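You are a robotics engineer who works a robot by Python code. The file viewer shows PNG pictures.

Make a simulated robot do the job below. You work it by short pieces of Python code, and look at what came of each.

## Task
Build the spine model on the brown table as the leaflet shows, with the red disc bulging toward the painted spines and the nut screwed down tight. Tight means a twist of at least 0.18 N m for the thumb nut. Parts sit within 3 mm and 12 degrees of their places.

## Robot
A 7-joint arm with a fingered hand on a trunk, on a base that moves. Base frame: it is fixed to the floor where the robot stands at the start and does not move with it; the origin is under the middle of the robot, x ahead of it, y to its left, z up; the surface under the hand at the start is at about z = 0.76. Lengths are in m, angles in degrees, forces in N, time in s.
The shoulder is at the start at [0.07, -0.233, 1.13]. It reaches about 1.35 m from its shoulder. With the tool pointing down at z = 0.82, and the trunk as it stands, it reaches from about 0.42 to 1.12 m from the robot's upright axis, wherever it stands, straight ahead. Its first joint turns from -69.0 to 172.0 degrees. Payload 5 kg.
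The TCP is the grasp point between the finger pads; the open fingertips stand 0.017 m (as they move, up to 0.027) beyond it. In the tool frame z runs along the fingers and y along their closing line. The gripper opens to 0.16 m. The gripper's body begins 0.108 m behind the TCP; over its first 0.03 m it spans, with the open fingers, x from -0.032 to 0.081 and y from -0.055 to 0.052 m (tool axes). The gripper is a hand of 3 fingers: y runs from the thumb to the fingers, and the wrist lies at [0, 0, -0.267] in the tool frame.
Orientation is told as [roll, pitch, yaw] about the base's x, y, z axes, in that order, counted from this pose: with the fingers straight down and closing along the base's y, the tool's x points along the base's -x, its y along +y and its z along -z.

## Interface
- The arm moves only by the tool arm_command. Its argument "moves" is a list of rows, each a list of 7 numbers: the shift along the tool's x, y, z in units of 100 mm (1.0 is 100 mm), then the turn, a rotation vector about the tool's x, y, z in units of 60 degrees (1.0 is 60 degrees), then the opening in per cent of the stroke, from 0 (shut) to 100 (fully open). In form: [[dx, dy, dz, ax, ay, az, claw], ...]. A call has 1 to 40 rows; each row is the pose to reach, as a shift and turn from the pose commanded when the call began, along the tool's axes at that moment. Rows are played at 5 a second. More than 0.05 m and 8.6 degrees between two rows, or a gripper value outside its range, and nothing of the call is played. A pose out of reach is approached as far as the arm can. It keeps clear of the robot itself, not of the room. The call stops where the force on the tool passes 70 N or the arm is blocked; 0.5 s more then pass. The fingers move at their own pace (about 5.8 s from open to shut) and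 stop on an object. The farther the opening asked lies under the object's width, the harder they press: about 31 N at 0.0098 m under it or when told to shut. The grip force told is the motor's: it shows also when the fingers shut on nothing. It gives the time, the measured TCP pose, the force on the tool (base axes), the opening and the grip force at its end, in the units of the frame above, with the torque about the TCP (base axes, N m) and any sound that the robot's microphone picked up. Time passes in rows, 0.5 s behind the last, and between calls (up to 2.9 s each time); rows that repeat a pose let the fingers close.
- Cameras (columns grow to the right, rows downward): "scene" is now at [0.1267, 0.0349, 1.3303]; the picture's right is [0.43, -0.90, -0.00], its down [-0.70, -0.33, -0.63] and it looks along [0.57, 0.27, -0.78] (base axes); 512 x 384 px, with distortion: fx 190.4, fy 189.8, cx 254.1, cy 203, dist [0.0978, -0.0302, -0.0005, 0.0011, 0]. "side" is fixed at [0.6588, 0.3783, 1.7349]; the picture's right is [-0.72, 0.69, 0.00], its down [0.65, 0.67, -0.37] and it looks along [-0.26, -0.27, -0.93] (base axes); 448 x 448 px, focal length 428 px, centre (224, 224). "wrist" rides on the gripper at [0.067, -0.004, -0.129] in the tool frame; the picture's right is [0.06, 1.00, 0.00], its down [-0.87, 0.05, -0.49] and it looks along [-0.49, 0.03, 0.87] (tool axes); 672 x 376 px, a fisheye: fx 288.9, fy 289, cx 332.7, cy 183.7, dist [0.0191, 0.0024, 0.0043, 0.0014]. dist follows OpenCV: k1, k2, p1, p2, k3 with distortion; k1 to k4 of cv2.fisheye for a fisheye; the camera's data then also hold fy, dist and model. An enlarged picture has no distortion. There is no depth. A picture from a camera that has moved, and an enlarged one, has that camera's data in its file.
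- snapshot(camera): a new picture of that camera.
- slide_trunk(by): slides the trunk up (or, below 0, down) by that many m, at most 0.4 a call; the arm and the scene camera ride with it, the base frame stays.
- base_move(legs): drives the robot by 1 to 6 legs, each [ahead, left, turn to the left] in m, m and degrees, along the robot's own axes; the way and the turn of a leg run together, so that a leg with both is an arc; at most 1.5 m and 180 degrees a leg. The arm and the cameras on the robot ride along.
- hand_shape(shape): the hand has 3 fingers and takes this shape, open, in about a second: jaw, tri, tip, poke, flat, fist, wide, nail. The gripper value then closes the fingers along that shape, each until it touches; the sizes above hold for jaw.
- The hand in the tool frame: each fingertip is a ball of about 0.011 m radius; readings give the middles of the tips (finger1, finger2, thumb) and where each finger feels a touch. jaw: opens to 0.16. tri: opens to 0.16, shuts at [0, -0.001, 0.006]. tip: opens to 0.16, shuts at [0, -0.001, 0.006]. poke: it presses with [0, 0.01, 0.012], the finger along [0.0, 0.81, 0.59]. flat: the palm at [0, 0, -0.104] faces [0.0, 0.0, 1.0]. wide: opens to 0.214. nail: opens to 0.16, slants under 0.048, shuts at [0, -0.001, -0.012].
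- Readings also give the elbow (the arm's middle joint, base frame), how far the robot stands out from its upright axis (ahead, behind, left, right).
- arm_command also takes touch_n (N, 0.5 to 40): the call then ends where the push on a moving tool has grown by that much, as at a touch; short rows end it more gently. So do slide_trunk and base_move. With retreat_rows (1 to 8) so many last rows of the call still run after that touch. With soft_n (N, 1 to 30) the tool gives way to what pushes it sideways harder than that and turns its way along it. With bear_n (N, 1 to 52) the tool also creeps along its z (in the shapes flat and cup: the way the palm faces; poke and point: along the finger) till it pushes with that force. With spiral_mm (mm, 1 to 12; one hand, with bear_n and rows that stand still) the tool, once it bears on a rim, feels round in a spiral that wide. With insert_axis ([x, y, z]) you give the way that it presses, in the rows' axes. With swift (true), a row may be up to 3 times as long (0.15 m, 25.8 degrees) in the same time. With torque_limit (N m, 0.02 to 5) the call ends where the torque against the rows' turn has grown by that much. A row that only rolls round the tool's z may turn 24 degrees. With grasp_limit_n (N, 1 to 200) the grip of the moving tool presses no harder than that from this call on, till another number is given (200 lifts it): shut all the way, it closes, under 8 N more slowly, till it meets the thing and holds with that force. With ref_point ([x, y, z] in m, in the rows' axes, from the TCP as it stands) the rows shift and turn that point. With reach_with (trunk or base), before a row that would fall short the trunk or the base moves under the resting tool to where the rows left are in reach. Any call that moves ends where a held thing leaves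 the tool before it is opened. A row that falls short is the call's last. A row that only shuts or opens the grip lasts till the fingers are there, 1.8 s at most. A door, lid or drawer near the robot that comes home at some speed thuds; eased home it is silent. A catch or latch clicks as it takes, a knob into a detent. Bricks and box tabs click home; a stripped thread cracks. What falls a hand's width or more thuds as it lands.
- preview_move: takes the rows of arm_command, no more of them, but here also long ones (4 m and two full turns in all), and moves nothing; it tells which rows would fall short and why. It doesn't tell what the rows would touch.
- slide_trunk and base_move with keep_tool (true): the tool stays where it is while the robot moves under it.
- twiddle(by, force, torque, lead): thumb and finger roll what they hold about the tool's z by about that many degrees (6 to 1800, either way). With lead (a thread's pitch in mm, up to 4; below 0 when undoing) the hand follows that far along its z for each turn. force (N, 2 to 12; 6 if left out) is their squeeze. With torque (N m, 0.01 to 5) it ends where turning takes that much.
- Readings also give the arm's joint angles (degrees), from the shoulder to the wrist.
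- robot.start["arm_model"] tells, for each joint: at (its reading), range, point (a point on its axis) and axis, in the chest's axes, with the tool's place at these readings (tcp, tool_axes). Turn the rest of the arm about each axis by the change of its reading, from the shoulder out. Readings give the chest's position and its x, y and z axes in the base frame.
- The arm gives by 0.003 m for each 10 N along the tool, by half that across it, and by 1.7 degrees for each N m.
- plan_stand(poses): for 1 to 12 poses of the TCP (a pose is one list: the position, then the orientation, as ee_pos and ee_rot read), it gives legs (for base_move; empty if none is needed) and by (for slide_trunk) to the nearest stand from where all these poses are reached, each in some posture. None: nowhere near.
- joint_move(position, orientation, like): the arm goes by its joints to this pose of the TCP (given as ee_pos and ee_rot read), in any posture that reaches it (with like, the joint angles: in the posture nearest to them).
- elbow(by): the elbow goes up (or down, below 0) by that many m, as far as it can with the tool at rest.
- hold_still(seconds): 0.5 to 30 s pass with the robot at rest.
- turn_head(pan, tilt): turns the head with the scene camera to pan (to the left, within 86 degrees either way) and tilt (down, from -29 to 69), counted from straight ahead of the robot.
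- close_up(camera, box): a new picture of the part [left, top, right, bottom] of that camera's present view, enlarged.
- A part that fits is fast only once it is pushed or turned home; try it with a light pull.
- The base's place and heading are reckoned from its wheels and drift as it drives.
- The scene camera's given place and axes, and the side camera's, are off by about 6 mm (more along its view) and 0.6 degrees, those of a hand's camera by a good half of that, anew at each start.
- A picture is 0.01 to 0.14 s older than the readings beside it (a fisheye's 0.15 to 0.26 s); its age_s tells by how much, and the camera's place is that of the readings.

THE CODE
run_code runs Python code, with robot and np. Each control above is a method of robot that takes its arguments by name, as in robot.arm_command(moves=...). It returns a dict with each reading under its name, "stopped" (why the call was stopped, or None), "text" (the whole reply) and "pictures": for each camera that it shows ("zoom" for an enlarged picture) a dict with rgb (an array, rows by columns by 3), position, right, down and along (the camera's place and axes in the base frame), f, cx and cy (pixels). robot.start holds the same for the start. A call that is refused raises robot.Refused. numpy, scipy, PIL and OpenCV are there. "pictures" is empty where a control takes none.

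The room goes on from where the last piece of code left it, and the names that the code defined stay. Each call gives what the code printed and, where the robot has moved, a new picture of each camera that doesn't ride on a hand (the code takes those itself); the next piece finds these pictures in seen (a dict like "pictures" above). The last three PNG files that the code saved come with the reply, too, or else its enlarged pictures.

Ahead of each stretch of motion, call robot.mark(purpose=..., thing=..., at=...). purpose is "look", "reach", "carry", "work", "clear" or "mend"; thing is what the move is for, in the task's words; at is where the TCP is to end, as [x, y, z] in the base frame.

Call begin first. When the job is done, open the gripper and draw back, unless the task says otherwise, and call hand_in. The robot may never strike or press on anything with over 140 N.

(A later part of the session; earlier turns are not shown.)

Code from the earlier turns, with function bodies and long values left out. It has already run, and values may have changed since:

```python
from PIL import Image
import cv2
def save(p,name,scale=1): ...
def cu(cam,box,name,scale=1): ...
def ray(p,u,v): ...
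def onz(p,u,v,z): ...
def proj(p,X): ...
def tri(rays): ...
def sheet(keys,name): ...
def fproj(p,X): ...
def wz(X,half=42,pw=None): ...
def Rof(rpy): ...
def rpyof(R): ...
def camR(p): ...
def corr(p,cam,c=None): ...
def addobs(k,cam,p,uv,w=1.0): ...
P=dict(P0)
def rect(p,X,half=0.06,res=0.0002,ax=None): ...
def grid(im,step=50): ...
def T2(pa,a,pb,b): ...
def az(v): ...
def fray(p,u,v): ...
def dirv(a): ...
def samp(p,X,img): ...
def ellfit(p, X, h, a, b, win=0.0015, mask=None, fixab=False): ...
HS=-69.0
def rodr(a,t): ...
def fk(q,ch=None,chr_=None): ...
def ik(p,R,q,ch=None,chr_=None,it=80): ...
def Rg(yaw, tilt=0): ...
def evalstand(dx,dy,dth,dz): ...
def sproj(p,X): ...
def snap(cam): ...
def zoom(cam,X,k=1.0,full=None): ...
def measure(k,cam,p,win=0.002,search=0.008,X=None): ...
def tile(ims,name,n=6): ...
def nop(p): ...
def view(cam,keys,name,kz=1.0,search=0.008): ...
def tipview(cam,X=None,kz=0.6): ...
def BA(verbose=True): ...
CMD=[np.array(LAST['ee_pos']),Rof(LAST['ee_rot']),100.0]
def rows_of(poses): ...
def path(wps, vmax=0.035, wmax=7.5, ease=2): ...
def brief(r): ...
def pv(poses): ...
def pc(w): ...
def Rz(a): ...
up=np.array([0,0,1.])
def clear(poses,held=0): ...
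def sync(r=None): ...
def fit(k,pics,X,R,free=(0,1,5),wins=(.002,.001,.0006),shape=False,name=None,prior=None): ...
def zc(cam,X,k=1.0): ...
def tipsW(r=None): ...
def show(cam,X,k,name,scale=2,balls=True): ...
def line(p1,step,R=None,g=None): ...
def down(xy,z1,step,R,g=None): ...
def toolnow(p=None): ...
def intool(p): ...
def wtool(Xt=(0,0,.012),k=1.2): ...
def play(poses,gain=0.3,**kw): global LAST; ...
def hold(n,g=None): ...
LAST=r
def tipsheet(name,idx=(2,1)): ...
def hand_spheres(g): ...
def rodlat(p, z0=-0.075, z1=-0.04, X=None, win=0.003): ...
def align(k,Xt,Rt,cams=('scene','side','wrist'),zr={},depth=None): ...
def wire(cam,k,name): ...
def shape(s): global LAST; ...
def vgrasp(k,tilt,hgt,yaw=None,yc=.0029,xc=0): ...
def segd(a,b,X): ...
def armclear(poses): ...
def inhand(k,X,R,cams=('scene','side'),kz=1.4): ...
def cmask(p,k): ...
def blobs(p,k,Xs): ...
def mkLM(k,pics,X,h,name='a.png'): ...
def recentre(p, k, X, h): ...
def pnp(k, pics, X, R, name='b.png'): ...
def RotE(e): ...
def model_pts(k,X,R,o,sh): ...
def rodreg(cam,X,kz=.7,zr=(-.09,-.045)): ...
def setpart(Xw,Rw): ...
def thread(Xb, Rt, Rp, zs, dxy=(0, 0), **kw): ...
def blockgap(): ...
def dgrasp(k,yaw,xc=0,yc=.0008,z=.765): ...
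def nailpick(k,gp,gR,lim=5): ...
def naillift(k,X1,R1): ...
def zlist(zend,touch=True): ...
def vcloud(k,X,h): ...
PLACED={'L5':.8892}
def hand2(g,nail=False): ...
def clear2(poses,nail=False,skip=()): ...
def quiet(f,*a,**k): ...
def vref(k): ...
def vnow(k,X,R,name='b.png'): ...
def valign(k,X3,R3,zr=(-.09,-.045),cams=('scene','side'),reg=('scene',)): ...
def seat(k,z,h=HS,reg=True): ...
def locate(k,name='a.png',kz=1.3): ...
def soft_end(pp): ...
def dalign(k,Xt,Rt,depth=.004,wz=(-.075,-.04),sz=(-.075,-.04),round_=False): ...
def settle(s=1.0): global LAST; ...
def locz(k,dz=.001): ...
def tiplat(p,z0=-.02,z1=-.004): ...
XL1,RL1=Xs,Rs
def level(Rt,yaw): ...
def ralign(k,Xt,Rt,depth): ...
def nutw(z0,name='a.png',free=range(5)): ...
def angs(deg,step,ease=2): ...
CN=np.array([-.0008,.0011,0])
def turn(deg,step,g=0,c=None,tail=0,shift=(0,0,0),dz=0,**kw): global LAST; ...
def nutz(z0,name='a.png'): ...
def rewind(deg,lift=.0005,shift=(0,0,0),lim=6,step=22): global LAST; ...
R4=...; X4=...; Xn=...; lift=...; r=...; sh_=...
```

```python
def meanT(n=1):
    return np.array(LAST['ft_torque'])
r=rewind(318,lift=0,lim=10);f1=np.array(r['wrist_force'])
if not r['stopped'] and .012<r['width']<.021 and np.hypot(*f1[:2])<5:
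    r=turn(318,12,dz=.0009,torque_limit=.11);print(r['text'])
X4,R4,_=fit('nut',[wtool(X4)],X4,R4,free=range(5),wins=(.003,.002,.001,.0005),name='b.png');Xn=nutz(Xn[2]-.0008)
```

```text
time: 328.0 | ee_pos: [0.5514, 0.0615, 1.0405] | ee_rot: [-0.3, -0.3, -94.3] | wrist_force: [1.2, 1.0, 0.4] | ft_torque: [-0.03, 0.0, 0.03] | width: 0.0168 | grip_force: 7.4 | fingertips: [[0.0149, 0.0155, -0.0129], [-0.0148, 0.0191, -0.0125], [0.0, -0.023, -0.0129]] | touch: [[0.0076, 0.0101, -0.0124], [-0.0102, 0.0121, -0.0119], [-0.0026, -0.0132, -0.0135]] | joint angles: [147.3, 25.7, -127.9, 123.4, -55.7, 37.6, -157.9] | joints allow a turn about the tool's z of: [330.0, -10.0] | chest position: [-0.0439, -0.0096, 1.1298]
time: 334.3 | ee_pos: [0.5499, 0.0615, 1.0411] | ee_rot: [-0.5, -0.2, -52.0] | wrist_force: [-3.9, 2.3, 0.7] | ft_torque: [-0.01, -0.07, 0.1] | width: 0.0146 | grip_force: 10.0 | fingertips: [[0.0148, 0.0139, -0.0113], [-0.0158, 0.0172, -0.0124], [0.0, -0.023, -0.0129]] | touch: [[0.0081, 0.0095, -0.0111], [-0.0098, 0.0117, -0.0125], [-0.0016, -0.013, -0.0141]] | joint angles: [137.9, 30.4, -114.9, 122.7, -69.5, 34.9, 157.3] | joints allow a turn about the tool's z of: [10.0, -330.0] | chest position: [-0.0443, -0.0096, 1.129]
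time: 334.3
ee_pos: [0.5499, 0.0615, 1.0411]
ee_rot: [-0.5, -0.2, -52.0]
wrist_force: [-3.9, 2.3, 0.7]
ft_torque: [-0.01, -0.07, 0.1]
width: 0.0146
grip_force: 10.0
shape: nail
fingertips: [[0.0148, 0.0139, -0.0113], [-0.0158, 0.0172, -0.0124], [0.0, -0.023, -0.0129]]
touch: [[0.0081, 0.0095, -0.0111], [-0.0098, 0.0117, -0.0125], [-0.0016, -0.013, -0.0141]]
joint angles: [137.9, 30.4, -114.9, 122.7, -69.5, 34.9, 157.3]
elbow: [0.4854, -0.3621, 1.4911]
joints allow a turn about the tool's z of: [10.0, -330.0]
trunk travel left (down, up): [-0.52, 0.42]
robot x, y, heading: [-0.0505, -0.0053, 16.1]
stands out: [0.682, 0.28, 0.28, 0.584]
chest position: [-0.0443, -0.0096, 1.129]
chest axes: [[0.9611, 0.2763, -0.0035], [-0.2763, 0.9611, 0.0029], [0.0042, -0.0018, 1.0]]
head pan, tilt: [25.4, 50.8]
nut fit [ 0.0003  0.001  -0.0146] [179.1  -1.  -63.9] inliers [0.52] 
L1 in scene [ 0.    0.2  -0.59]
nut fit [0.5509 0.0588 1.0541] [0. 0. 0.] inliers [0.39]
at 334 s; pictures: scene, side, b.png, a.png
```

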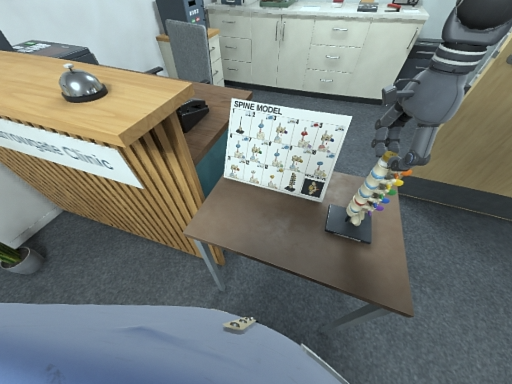

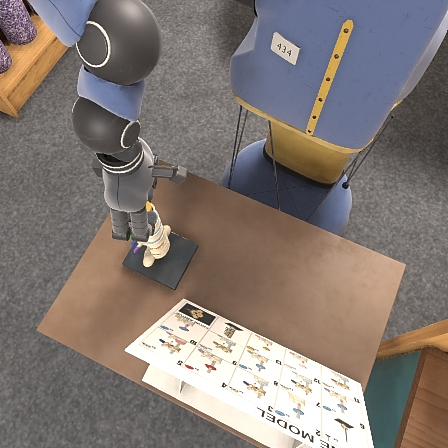

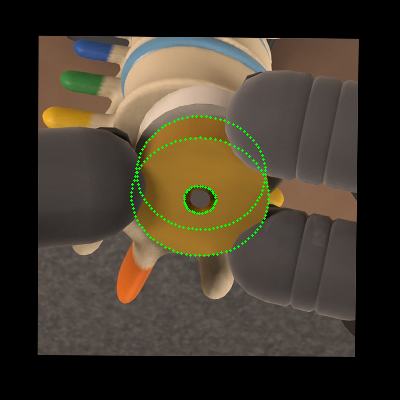

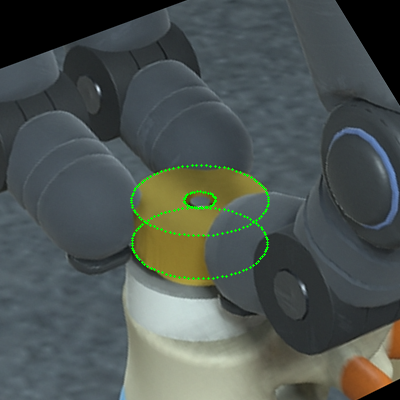

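```python
r=rewind(165,lift=0,shift=(-.0003,.0001,0),lim=16);f1=np.array(r['wrist_force'])
pre=wtool(X4)
if not r['stopped'] and .010<r['width']<.021 and np.hypot(*f1[:2])<5:
    r=turn(150,4.2,dz=.0003,shift=np.r_[f1[:2]*.0002,0],torque_limit=.24);print(r['text'])
X4,R4,_=fit('nut',[wtool(X4)],X4,R4,free=range(5),wins=(.003,.002,.001,.0005),name='b.png');Xn=nutz(Xn[2]-.0002)
```

```text
time: 340.0 | ee_pos: [0.5526, 0.0591, 1.0402] | ee_rot: [0.4, 0.6, 113.0] | wrist_force: [-1.1, -0.7, -0.1] | ft_torque: [0.0, 0.03, 0.07] | width: 0.0156 | grip_force: 11.1 | fingertips: [[0.0154, 0.016, -0.0125], [-0.0158, 0.0172, -0.0124], [0.0004, -0.0216, -0.014]] | touch: [[0.0098, 0.0096, -0.0122], [-0.0114, 0.0096, -0.012], [0.0014, -0.0133, -0.0136]] | joint angles: [145.4, 26.8, -125.5, 123.1, -58.9, 37.0, -6.1] | joints allow a turn about the tool's z of: [180.0, -170.0] | chest position: [-0.0442, -0.0099, 1.1295]
time: 349.4 | ee_pos: [0.5495, 0.0618, 1.039] | ee_rot: [-0.6, -0.1, -36.5] | wrist_force: [-4.2, 4.2, 0.4] | ft_torque: [-0.05, -0.03, 0.3] | width: 0.0133 | grip_force: 16.0 | fingertips: [[0.0149, 0.013, -0.0114], [-0.0149, 0.0187, -0.0121], [-0.0004, -0.0206, -0.0141]] | touch: [[0.0075, 0.0084, -0.0123], [-0.0101, 0.0126, -0.0122], [0.0002, -0.0125, -0.0137]] | joint angles: [138.4, 30.3, -115.5, 122.8, -68.9, 35.1, 142.1] | joints allow a turn about the tool's z of: [30.0, -320.0] | chest position: [-0.0443, -0.0094, 1.1288]
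time: 349.4
ee_pos: [0.5495, 0.0618, 1.039]
ee_rot: [-0.6, -0.1, -36.5]
wrist_force: [-4.2, 4.2, 0.4]
ft_torque: [-0.05, -0.03, 0.3]
width: 0.0133
grip_force: 16.0
shape: nail
fingertips: [[0.0149, 0.013, -0.0114], [-0.0149, 0.0187, -0.0121], [-0.0004, -0.0206, -0.0141]]
touch: [[0.0075, 0.0084, -0.0123], [-0.0101, 0.0126, -0.0122], [0.0002, -0.0125, -0.0137]]
joint angles: [138.4, 30.3, -115.5, 122.8, -68.9, 35.1, 142.1]
elbow: [0.4832, -0.36, 1.4938]
joints allow a turn about the tool's z of: [30.0, -320.0]
trunk travel left (down, up): [-0.52, 0.42]
robot x, y, heading: [-0.0505, -0.0053, 16.1]
stands out: [0.677, 0.28, 0.28, 0.583]
chest position: [-0.0443, -0.0094, 1.1288]
chest axes: [[0.9611, 0.2763, -0.0036], [-0.2763, 0.9611, 0.0027], [0.0042, -0.0016, 1.0]]
head pan, tilt: [25.4, 50.8]
nut fit [ 0.0059  0.0016 -0.0275] [169.6  -2.1 -63.1] inliers [0.32] 
L1 in scene [0.   1.19 0.7 ]
nut fit [0.5509 0.0591 1.0551] [0. 0. 0.] inliers [0.42]
at 349 s; pictures: scene, side, b.png, a.png
```

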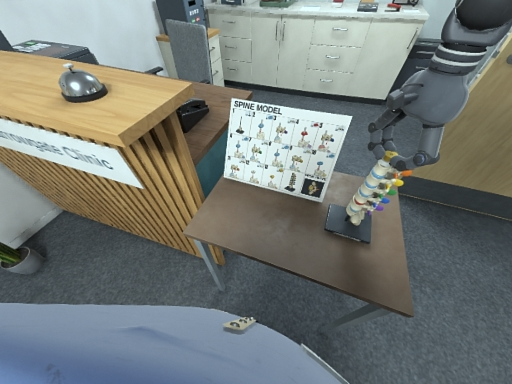

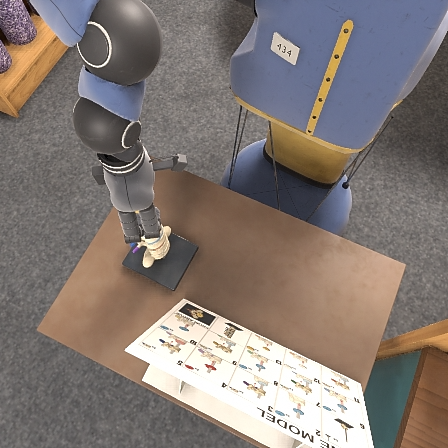

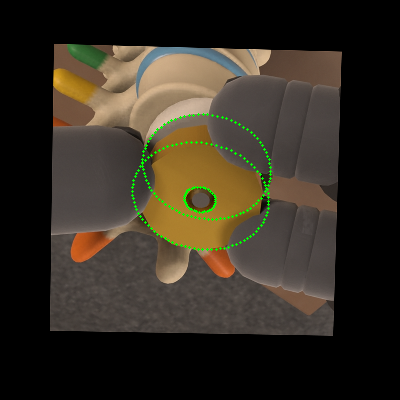

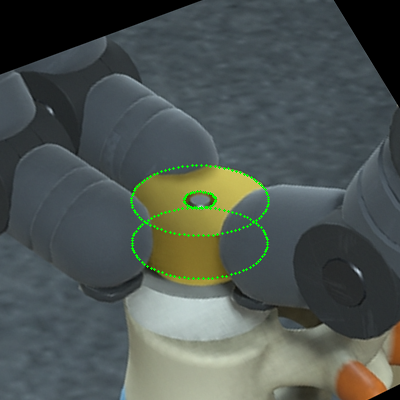

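```python
show('scene',np.array([.55,.07,.77]),2.2,'a.png',balls=False)
show('side',np.array([.55,.07,.77]),2.2,'b.png',balls=False)
s0=robot.start['pictures']['side']['rgb'];s1=snap('side')['rgb']
a=cv2.resize(s0[205:305,110:210],None,fx=6,fy=6,interpolation=cv2.INTER_CUBIC);b=cv2.resize(s1[205:305,110:210],None,fx=6,fy=6,interpolation=cv2.INTER_CUBIC)
Image.fromarray(np.hstack([a,b,(a//2+b//2)])).save('c.png')
print(PLACED)
for k in('L5','L3','L2','L1'):
    Xs=np.r_[P['tip'][:2],PLACED[k]];pics=[zc(c,Xs-up*.005,.9) for c in('scene','side')]
    Y,RY,_=fit(k,pics,Xs,Rz(HS),free=(0,1,2,5),wins=(.004,.003,.002,.001,.0005));print(((Y-Xs)*1000).round(1))
```

```text
{'L5': 0.8892, 'L4': np.float64(0.9239535478457127), 'L3': 0.959, 'L2': 0.9945, 'L1': 1.0295}
L5 fit [0.5528 0.0608 0.889 ] [  0.    0.  -71.6] inliers [0.24 0.29] 
[ 1.8  2.2 -0.2]
L3 fit [0.5538 0.0593 0.96  ] [  0.    0.  -66.5] inliers [0.21 0.15] 
[2.9 0.7 1. ]
L2 fit [0.5516 0.0596 0.996 ] [  0.    0.  -68.1] inliers [0.18 0.12] 
[0.7 1.1 1.5]
L1 fit [0.5511 0.0593 1.0301] [  0.   0. -74.] inliers [0.25 0.06] 
[0.2 0.8 0.6]
at 349 s; pictures: a.png, b.png, c.png
```

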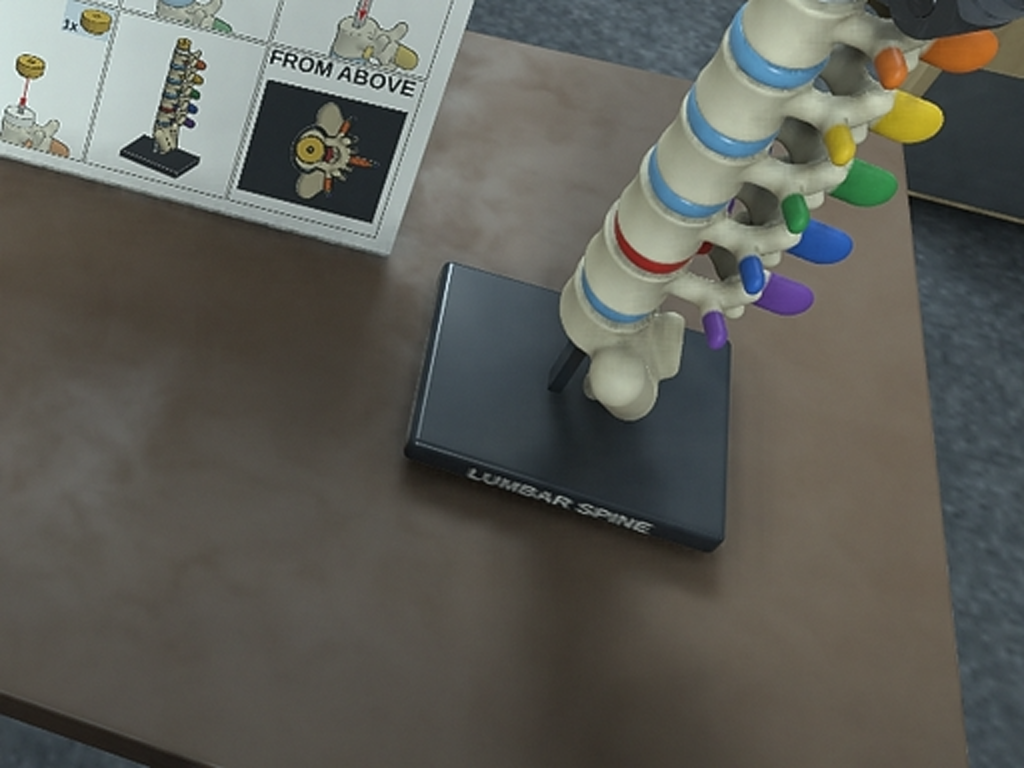

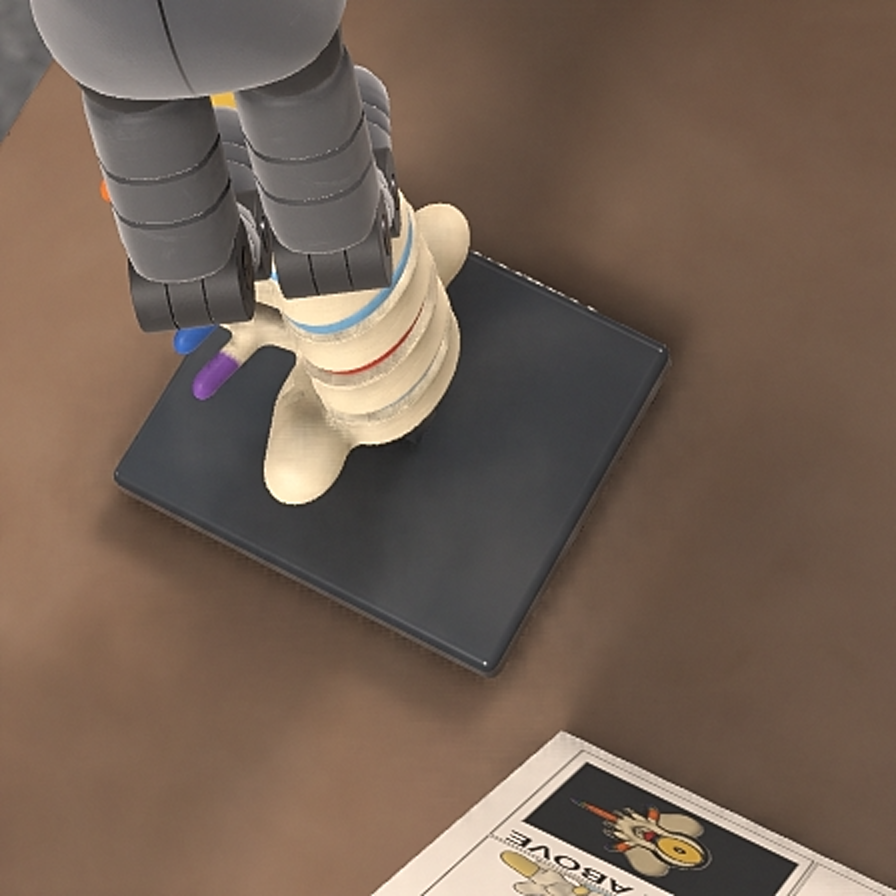

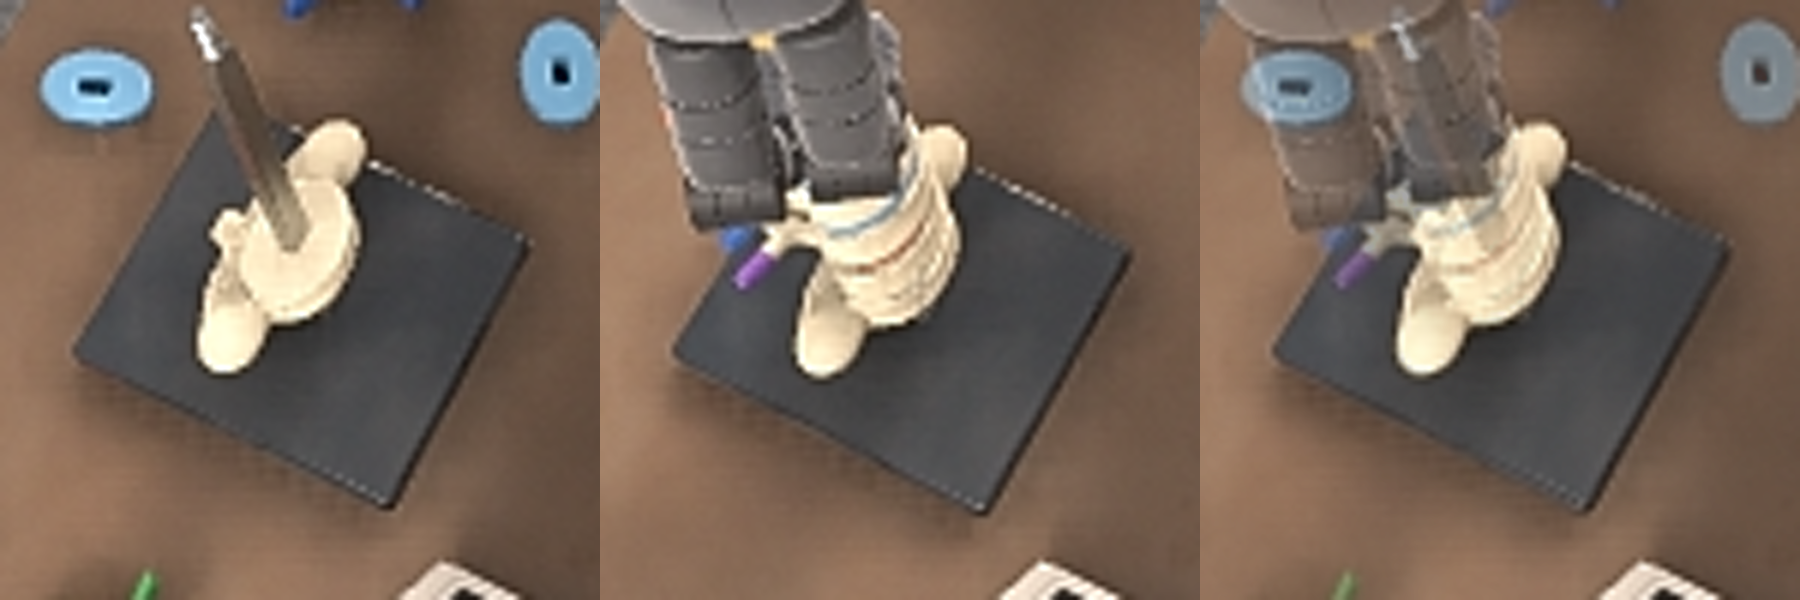

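```python
for i in range(3):
    s=robot.snapshot(camera='scene');print(s.get('ft_torque'),s.get('wrist_force'),s.get('touch'),s.get('time'))
show('scene',P['tip']-up*.012,.55,'a.png',balls=False)
p=wtool((0,0,-.008),1.0);Image.fromarray(cv2.resize(p['rgb'],None,fx=1.5,fy=1.5,interpolation=cv2.INTER_CUBIC)).save('b.png')
```

```text
None None None None
None None None None
None None None None
at 349 s; pictures: a.png, b.png
```

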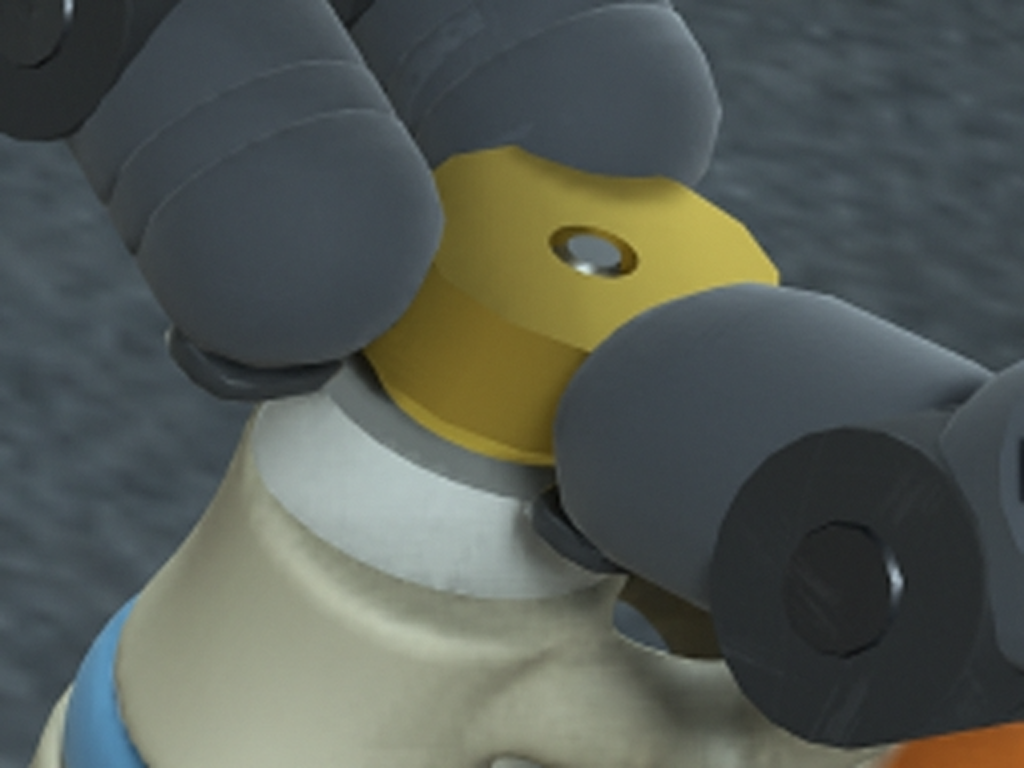

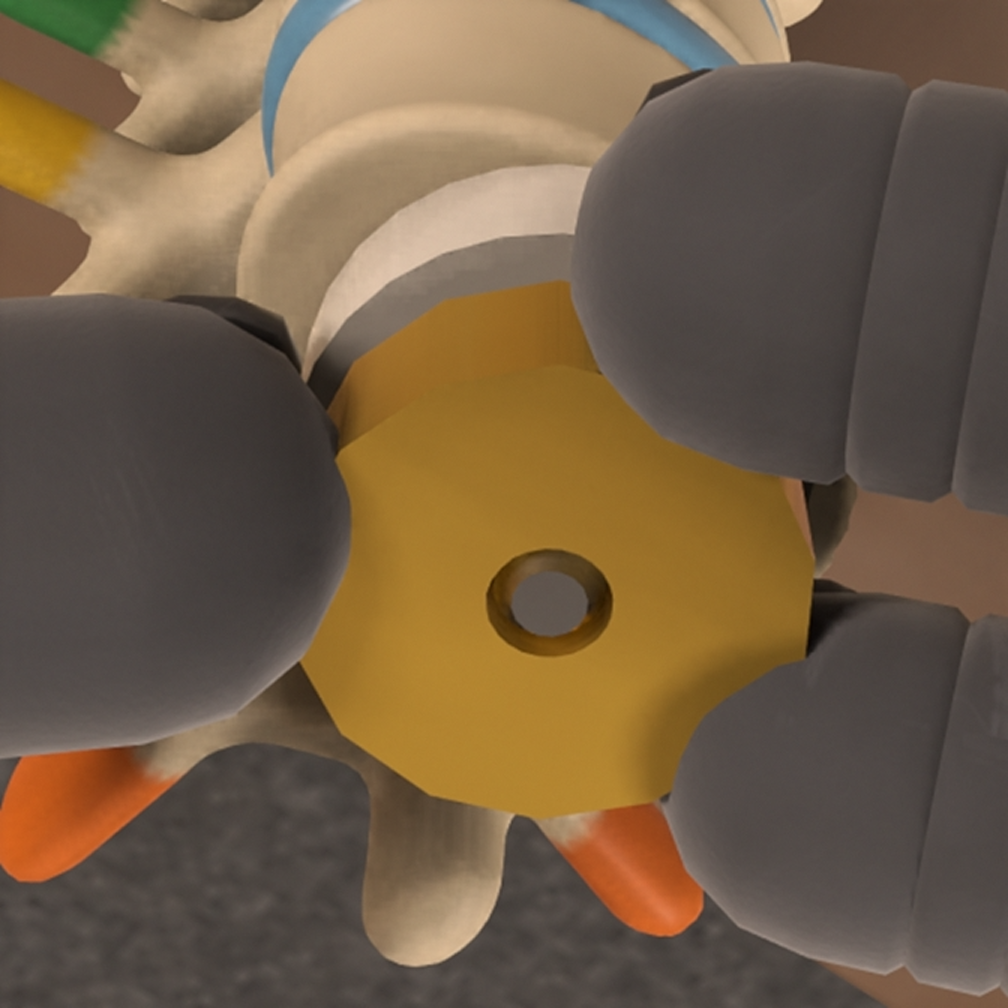

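```python
sync();p0=CMD[0].copy();R=CMD[1].copy();end=p0+[-.05,-.07,.14]
robot.mark(purpose='clear',thing='thumb nut',at=end.tolist())
CMD[2]=25
pp=[(p0,R,25)]+path([(p0+[0,0,.045],R,27),(end,R,60)],vmax=.03)
print(robot.preview_move(moves=rows_of(pp))['text'])
r=play(pp);print(r['text'])
show('scene',np.array([.552,.05,.93]),3.2,'a.png',balls=False)
show('side',np.array([.552,.055,.92]),2.2,'b.png',balls=False)
show('scene',P['tip']-up*.02,.8,'c.png',balls=False);
```

```text
every row is in reach
fingertips at the last pose, as now bent (base frame): [[0.494, 0.009, 1.191], [0.523, -0.003, 1.191], [0.487, -0.026, 1.194]]
time: 353.1 | ee_pos: [0.5001, -0.0103, 1.1799] | ee_rot: [-0.4, -0.3, -37.0] | wrist_force: [0.0, -0.4, -0.4] | ft_torque: [0.01, 0.01, -0.01] | width: 0.094 | grip_force: 0.0 | fingertips: [[0.0152, 0.0584, 0.0067], [-0.0149, 0.0568, 0.0053], [0.0002, -0.0599, 0.0055]] | joint angles: [154.9, 34.9, -116.6, 123.3, -74.7, 50.4, 135.5] | joints allow a turn about the tool's z of: [30.0, -310.0] | chest position: [-0.0451, -0.0096, 1.1293]
   err mm [ 1.1 -2.2  0.9] deg [ 0.03 -0.23 -0.57] CMD [ 0.4998 -0.0088  1.1793]
time: 353.1
ee_pos: [0.5001, -0.0103, 1.1799]
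ee_rot: [-0.4, -0.3, -37.0]
wrist_force: [0.0, -0.4, -0.4]
ft_torque: [0.01, 0.01, -0.01]
width: 0.094
grip_force: 0.0
shape: nail
fingertips: [[0.0152, 0.0584, 0.0067], [-0.0149, 0.0568, 0.0053], [0.0002, -0.0599, 0.0055]]
joint angles: [154.9, 34.9, -116.6, 123.3, -74.7, 50.4, 135.5]
elbow: [0.3711, -0.4348, 1.5554]
joints allow a turn about the tool's z of: [30.0, -310.0]
trunk travel left (down, up): [-0.52, 0.42]
robot x, y, heading: [-0.0505, -0.0053, 16.1]
stands out: [0.616, 0.28, 0.28, 0.626]
chest position: [-0.0451, -0.0096, 1.1293]
chest axes: [[0.9611, 0.2762, -0.0029], [-0.2762, 0.9611, 0.0035], [0.0038, -0.0025, 1.0]]
head pan, tilt: [25.4, 50.8]
at 353 s; pictures: scene, side, a.png, b.png, c.png
```

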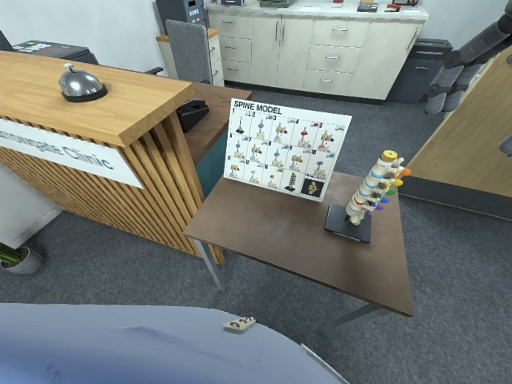

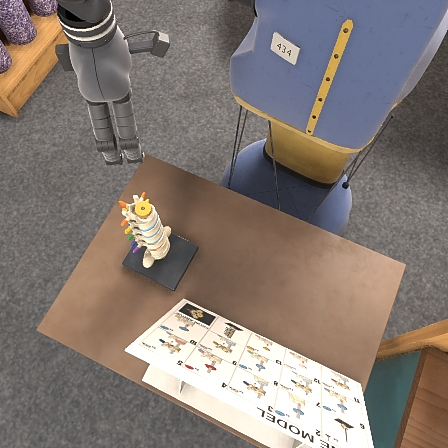

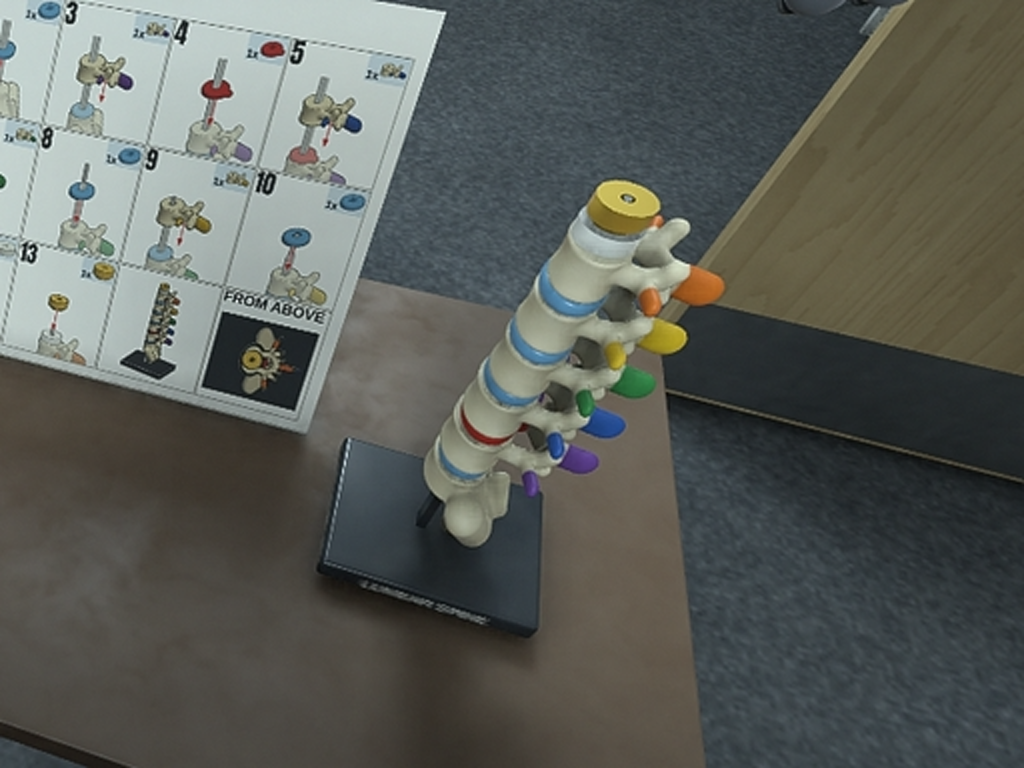

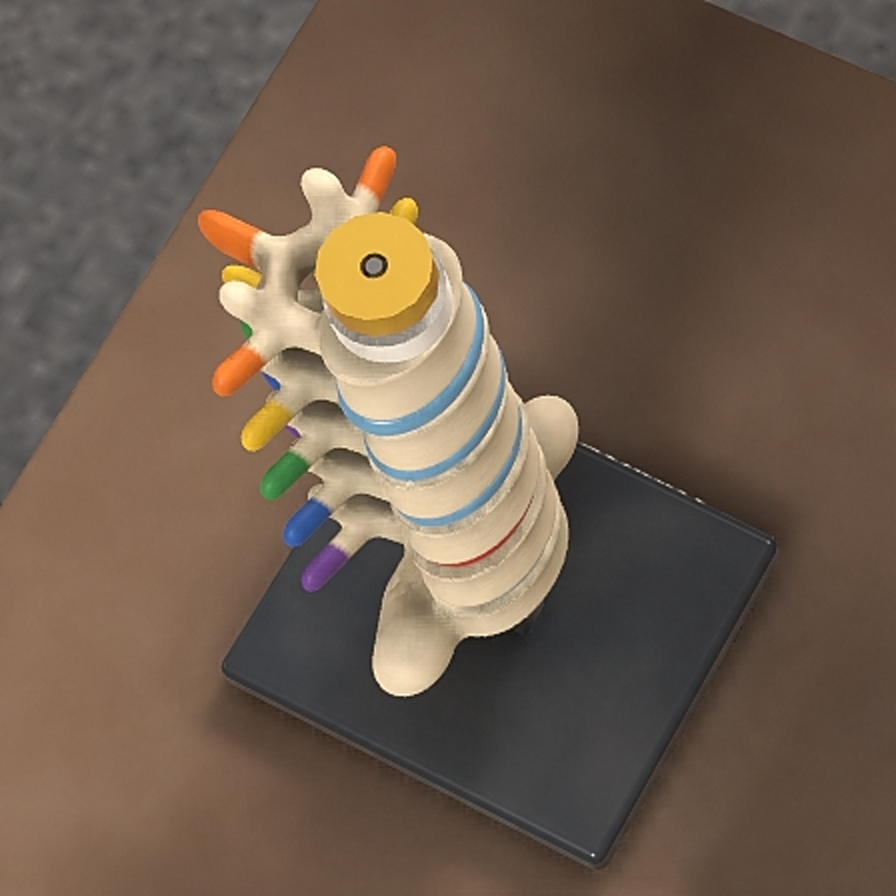

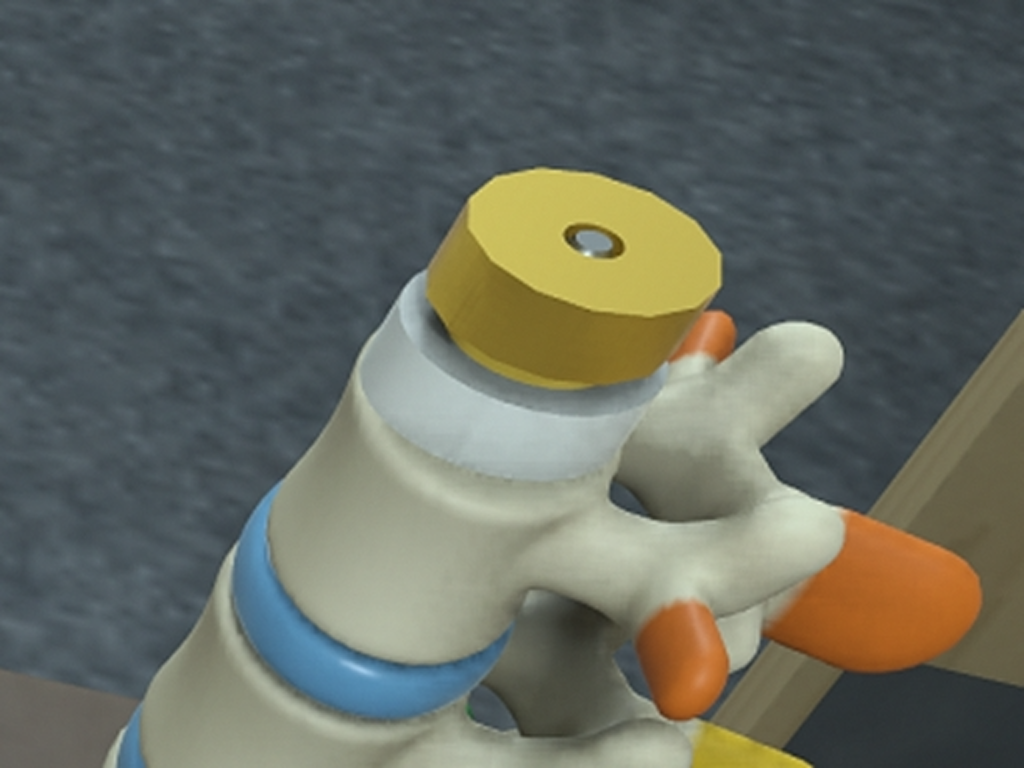

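```python
xy=np.array([.553,.0615])
for k,z in [('nut',1.0538)]+list(PLACED.items())[::-1]:
    Xs=np.r_[xy,z];pics=[zc(c,Xs-up*.005,.9) for c in('scene','side')]
    Y,RY,_=fit(k,pics,Xs,Rz(HS-2),free=(0,1,2) if k=='nut' else(0,1,2,5),wins=(.003,.002,.001,.0005) if k=='nut' else(.0015,.001,.0005))
    if k=='nut': xy=Y[:2];print('stand shift mm',(xy-P['tip'][:2])*1000)
show('scene',np.r_[xy+dirv(HS)[:2]*.02,.895],1.1,'a.png',balls=False);
```

```text
nut fit [0.5523 0.0603 1.0537] [  0.   0. -71.] inliers [0.62 0.55] 
stand shift mm [1.3965 1.7773]
L1 fit [0.5529 0.0603 1.0279] [  0.    0.  -74.8] inliers [0.24 0.35] 
L2 fit [0.5524 0.0605 0.9946] [  0.    0.  -67.2] inliers [0.17 0.16] 
L3 fit [0.5527 0.0604 0.9585] [  0.    0.  -73.4] inliers [0.19 0.32] 
L4 fit [0.5522 0.0609 0.9232] [  0.    0.  -71.8] inliers [0.29 0.32] 
L5 fit [0.5525 0.0612 0.8886] [  0.    0.  -71.1] inliers [0.24 0.3 ]
at 353 s; pictures: a.png
```

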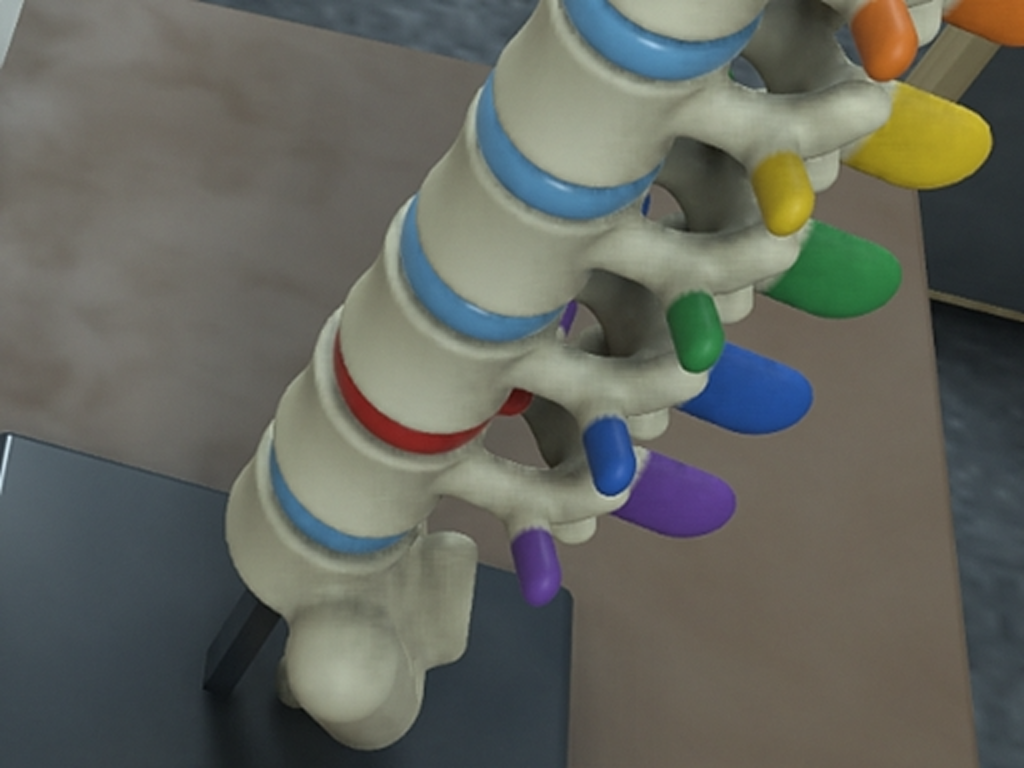

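Request:
hand_in()

```text
Handed in.
```

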